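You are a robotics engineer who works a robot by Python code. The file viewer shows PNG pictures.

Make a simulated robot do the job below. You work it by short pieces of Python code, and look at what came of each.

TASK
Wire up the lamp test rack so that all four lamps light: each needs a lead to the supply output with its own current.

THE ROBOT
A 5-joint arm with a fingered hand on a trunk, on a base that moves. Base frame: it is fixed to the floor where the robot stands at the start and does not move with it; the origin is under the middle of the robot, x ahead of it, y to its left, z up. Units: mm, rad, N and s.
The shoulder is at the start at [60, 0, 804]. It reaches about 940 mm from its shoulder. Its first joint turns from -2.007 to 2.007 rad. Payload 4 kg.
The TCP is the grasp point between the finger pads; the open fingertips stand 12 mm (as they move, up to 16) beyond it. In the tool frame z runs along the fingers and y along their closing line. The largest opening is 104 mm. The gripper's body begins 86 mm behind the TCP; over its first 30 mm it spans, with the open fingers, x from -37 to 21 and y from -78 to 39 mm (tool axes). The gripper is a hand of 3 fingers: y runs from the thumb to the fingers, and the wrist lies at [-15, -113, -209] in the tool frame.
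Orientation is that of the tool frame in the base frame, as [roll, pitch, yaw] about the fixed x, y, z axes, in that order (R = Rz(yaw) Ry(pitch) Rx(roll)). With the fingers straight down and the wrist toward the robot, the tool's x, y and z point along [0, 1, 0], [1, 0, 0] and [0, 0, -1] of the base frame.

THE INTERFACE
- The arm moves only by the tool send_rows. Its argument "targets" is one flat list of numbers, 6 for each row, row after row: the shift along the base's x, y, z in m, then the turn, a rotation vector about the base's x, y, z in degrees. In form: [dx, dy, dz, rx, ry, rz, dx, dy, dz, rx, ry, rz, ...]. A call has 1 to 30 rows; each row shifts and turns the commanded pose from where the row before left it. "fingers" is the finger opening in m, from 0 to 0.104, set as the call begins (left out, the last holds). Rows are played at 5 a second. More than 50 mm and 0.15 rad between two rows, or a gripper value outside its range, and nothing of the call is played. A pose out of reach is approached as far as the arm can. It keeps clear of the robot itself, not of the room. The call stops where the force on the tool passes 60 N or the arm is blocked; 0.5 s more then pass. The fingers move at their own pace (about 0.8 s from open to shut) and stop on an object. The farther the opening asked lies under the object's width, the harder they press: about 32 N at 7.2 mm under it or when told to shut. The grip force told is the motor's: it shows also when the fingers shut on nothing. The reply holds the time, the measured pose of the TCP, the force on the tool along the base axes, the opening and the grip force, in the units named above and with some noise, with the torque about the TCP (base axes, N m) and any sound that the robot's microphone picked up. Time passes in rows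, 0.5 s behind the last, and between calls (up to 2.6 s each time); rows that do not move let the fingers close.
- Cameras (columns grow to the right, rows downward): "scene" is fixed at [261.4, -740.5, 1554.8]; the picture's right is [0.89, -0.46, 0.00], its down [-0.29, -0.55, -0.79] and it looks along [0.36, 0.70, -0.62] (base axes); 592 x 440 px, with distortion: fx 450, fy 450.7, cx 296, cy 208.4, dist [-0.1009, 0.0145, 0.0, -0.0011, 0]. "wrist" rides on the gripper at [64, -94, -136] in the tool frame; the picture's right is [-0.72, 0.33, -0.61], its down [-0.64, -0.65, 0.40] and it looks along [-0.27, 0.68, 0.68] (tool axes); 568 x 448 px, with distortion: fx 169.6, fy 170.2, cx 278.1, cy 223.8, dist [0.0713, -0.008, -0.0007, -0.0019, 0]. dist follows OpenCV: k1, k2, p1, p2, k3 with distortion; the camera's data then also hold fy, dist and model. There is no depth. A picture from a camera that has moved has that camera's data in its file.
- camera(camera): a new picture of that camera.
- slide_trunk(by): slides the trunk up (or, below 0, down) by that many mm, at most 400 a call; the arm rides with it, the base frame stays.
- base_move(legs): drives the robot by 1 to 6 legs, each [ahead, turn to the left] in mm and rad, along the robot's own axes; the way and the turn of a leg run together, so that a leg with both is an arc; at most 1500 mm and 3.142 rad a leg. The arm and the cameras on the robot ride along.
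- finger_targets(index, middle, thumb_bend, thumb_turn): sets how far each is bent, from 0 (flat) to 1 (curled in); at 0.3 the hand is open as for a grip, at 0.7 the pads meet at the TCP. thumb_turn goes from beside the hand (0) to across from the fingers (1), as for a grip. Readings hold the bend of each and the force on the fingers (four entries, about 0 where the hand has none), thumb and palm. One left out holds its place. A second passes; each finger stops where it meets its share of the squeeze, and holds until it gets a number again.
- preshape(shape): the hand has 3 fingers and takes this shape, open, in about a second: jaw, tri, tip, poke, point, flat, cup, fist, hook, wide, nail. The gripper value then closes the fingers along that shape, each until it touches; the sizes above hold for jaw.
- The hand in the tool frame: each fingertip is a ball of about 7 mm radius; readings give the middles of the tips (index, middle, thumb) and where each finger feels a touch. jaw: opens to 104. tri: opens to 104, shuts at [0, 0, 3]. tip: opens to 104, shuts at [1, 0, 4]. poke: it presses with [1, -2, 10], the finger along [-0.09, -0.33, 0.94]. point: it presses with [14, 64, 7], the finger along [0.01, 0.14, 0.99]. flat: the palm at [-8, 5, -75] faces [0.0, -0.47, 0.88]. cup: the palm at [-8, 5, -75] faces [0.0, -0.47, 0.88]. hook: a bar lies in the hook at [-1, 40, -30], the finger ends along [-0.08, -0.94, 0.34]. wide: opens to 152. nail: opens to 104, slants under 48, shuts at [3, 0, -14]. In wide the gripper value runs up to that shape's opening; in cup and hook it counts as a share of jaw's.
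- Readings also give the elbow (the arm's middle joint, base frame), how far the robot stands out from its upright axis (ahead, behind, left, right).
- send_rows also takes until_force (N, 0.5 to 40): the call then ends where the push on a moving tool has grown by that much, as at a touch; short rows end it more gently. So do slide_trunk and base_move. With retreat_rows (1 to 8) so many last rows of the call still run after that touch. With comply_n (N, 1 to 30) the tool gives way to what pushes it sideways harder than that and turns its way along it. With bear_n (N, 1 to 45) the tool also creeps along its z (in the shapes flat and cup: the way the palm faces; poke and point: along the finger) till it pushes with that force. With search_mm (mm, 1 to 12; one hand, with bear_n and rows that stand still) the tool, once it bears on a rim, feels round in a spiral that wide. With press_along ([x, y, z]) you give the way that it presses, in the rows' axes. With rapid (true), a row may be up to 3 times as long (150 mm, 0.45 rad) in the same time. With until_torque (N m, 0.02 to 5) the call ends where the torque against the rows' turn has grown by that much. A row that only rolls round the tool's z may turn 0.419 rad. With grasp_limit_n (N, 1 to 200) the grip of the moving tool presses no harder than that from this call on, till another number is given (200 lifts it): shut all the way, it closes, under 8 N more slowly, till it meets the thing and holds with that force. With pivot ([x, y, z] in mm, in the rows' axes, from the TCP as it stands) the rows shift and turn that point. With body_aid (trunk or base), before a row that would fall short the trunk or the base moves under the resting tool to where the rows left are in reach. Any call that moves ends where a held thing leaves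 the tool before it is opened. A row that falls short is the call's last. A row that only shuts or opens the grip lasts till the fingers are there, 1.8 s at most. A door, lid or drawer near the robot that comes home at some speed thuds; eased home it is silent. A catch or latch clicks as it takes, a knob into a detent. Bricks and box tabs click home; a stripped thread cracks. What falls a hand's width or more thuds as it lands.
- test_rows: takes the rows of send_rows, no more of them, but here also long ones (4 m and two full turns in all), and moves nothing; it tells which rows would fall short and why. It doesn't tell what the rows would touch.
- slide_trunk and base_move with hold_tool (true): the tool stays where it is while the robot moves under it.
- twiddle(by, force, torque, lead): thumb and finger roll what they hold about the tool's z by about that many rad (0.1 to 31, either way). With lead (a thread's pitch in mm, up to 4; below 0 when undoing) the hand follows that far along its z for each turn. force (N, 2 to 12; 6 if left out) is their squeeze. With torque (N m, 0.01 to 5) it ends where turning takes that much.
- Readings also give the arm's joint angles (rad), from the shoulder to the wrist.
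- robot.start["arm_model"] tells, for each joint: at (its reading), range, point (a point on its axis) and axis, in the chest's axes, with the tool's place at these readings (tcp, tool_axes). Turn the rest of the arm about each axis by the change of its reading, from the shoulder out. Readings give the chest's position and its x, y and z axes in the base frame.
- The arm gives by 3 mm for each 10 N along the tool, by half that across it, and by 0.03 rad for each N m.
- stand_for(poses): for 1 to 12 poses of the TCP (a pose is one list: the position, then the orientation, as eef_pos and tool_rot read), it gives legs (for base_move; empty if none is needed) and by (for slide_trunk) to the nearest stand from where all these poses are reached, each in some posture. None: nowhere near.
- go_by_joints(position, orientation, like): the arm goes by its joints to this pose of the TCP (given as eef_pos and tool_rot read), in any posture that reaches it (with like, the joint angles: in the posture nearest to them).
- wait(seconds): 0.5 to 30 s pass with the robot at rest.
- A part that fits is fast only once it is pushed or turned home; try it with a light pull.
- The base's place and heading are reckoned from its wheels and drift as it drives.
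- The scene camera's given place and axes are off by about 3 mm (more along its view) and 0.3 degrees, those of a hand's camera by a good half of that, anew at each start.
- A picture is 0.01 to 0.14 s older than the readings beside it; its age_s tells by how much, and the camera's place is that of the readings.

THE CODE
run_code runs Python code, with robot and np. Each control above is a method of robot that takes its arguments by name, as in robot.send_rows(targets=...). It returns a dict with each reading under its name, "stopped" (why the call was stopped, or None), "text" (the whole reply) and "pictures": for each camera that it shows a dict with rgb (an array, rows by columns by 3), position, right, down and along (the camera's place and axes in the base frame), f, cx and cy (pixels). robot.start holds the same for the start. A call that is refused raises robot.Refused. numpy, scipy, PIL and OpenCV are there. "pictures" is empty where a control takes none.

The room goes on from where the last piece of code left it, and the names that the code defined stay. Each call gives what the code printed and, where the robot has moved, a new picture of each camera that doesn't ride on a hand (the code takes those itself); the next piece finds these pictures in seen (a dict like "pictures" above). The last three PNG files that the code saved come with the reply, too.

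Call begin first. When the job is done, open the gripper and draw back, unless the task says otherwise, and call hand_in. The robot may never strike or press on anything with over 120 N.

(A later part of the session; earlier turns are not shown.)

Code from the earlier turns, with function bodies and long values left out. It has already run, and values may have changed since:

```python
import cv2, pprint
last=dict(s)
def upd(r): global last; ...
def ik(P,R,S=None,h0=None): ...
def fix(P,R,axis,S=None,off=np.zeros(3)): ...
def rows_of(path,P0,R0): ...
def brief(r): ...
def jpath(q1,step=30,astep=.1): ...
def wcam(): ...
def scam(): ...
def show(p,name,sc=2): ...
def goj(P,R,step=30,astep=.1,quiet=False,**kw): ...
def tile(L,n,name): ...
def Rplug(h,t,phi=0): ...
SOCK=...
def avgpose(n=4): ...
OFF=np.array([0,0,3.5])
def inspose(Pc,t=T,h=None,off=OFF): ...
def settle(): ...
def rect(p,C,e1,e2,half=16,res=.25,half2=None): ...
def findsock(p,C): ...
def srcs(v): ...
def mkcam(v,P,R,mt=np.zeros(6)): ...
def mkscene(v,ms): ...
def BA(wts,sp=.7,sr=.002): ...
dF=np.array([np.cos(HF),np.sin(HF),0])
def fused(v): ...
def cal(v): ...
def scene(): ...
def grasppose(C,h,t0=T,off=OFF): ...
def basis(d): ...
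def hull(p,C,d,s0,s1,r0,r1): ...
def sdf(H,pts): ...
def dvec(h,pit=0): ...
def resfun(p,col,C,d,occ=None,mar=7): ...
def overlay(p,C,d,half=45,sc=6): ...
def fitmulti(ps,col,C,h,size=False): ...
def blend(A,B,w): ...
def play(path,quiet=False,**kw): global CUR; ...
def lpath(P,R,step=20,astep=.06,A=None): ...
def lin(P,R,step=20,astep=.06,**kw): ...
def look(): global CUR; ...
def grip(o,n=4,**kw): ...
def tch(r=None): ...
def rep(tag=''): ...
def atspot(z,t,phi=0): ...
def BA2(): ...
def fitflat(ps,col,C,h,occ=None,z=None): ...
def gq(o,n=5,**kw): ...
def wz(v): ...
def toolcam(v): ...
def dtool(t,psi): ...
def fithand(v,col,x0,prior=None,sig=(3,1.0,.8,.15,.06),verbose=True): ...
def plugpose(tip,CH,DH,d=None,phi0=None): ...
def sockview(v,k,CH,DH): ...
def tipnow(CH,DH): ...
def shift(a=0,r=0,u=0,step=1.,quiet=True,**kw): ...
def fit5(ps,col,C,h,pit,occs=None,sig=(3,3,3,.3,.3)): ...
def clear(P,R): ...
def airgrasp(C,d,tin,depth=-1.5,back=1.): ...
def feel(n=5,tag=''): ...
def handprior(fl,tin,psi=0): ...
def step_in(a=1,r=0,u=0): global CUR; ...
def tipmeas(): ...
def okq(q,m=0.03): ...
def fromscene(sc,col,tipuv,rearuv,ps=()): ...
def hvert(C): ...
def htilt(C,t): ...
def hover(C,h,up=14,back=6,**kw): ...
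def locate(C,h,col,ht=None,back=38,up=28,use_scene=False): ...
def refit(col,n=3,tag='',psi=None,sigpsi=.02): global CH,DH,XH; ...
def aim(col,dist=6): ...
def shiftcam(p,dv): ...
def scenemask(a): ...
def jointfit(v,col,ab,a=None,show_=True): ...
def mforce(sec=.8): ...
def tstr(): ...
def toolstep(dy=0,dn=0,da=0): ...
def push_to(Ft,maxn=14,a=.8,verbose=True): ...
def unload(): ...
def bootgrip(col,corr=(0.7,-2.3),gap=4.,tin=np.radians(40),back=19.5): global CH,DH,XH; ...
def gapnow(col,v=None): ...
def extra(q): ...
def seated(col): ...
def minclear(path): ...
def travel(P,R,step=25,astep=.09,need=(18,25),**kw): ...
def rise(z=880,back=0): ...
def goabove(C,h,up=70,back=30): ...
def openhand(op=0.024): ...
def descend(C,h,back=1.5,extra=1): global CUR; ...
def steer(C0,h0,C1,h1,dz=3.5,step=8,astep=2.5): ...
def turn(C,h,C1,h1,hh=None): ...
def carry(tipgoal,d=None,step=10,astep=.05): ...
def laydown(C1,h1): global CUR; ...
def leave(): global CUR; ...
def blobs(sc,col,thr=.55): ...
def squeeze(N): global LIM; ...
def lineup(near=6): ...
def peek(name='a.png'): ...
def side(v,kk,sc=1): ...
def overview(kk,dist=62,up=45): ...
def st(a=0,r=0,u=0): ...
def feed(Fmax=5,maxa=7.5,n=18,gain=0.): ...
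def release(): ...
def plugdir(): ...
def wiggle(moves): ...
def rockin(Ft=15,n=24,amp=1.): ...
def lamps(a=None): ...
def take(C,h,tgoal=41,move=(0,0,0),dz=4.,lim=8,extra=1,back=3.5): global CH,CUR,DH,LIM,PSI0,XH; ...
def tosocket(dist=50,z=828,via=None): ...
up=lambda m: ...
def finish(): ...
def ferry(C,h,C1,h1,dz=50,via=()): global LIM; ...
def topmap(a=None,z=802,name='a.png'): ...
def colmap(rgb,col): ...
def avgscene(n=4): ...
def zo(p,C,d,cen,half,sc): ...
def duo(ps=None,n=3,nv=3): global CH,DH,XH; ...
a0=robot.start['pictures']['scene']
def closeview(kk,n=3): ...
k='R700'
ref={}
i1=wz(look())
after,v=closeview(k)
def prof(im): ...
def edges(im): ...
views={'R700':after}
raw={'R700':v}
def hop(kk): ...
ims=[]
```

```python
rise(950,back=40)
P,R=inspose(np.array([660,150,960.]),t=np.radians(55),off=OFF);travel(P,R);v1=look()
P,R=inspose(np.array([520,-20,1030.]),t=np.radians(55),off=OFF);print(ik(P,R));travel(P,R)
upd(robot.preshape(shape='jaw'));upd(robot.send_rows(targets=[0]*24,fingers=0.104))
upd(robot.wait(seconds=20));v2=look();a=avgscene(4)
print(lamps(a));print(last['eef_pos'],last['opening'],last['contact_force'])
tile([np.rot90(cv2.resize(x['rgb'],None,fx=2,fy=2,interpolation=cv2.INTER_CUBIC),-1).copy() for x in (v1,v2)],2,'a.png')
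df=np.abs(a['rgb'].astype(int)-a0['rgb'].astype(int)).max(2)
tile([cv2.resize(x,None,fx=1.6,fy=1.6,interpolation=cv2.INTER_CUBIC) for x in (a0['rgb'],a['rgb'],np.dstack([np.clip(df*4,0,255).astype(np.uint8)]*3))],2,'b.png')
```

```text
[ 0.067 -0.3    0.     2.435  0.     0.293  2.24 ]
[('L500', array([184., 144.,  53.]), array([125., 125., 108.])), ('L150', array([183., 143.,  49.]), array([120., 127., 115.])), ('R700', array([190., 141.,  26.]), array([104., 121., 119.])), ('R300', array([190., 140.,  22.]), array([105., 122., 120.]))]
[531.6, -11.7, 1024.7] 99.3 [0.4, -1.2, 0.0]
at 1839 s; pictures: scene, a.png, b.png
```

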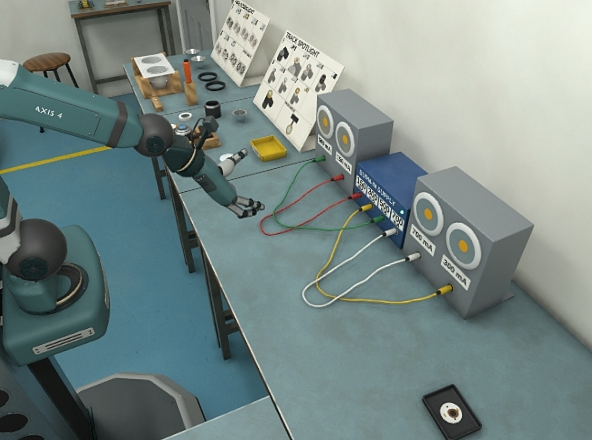

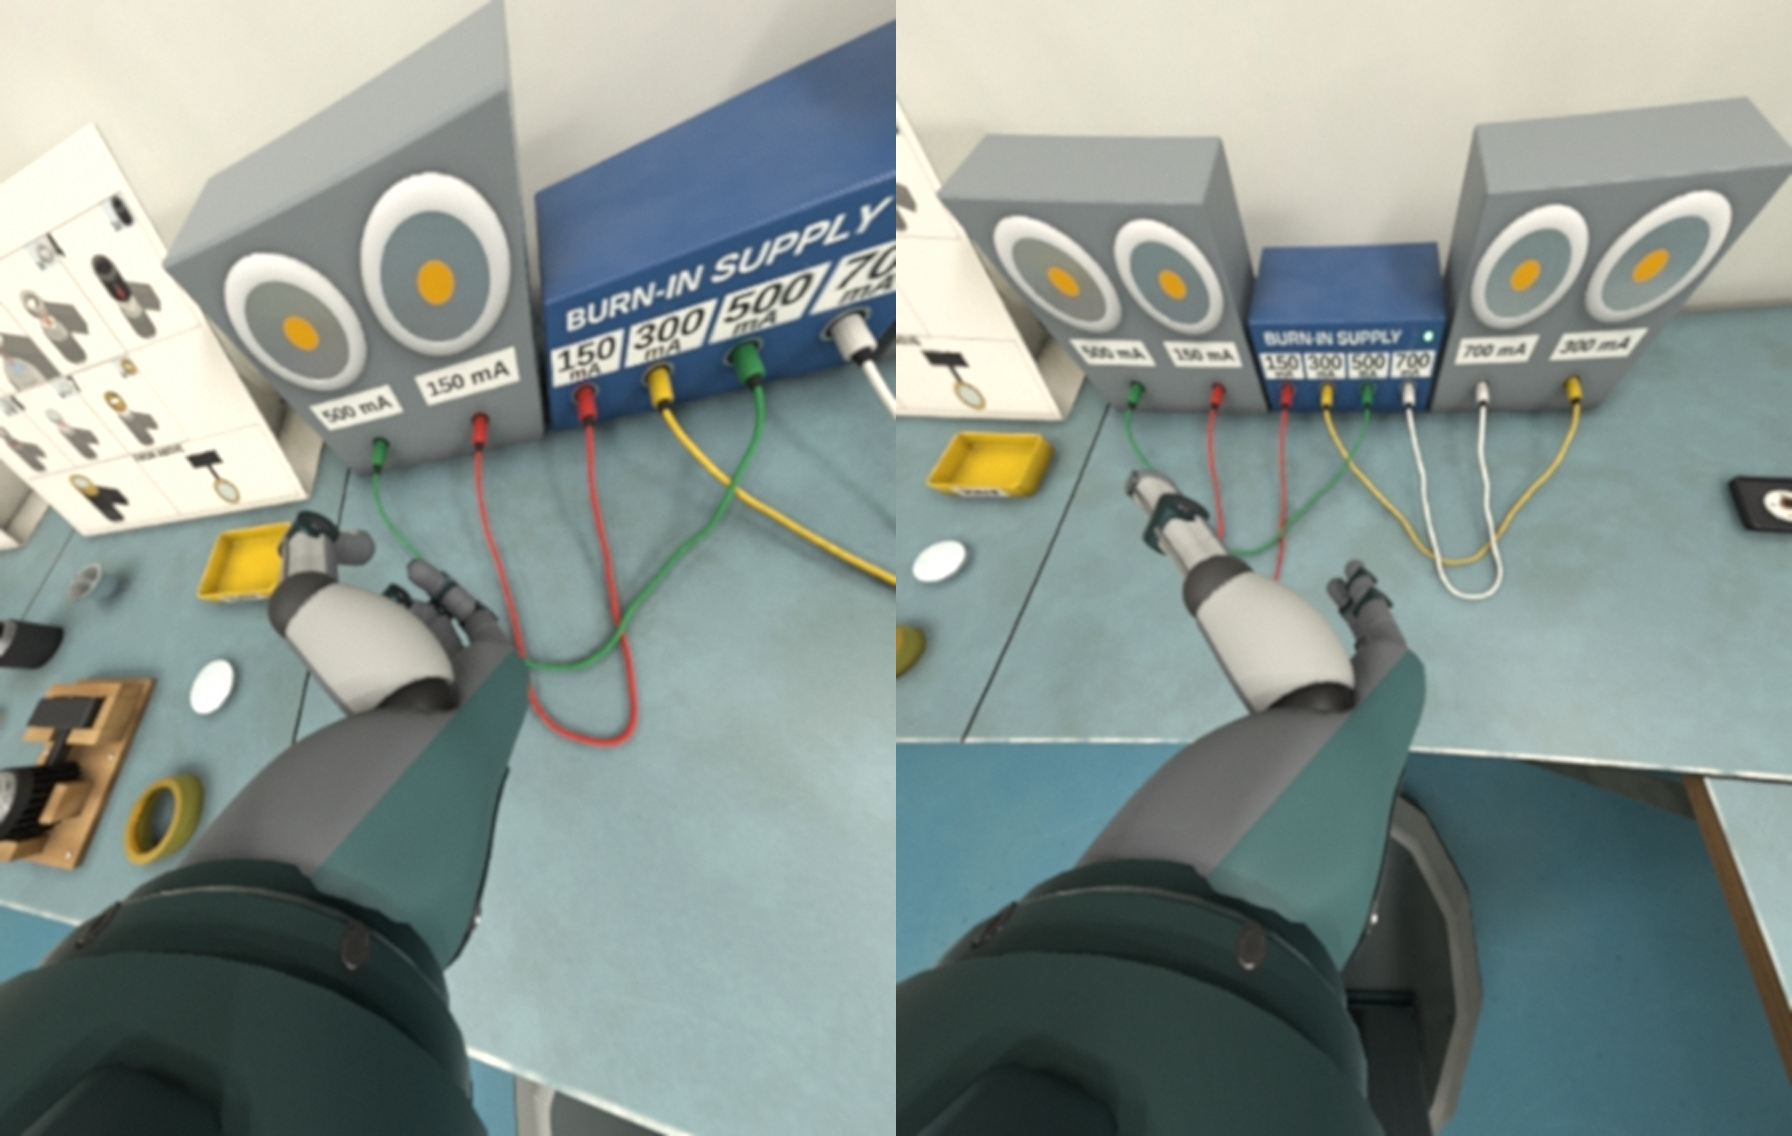

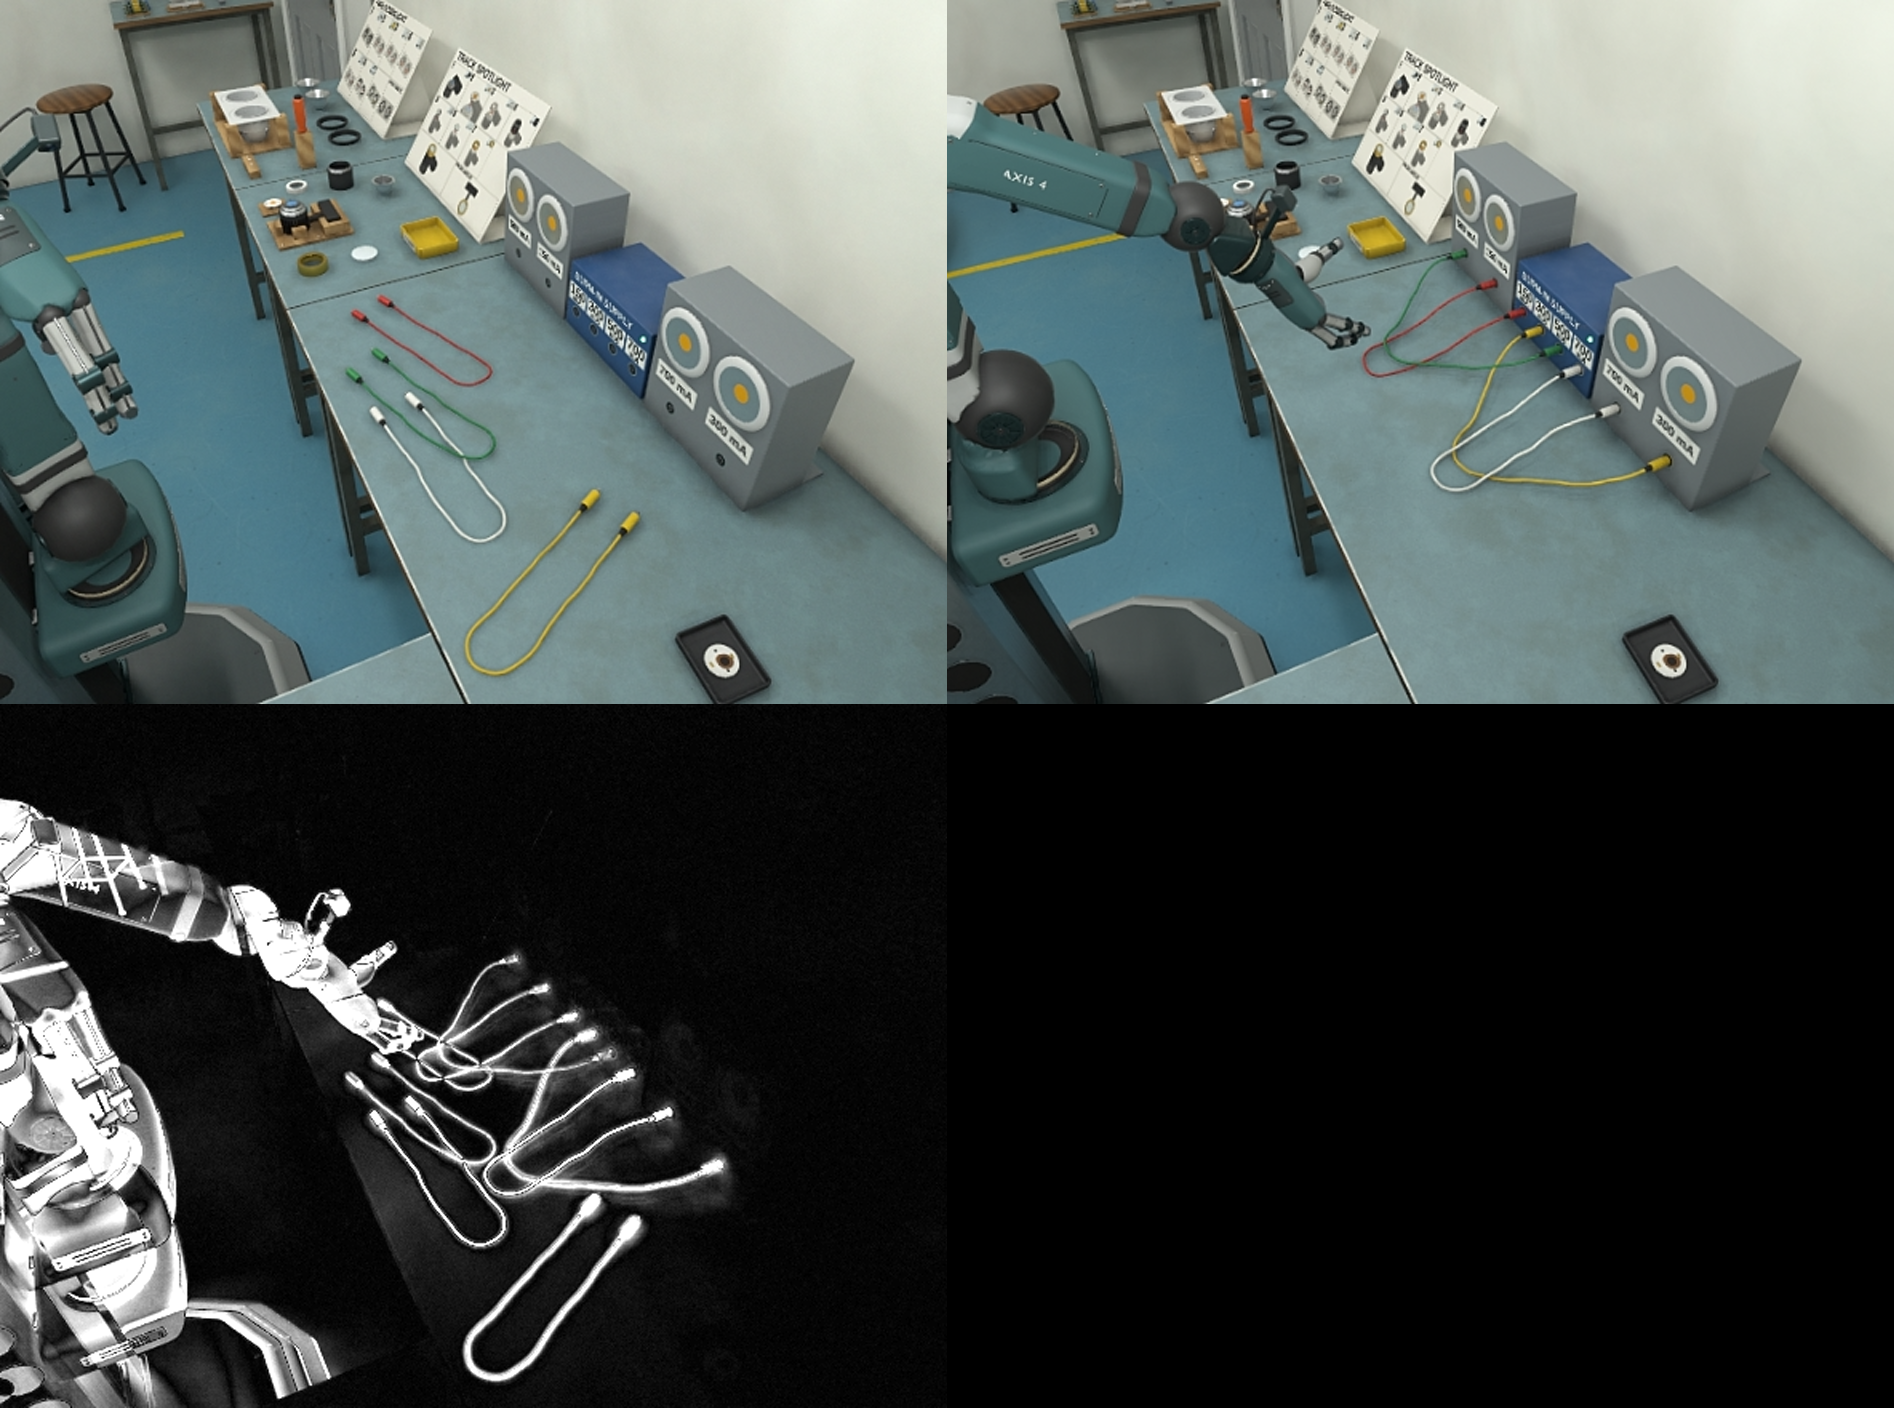

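Request:
hand_in()

```text
Handed in.
```

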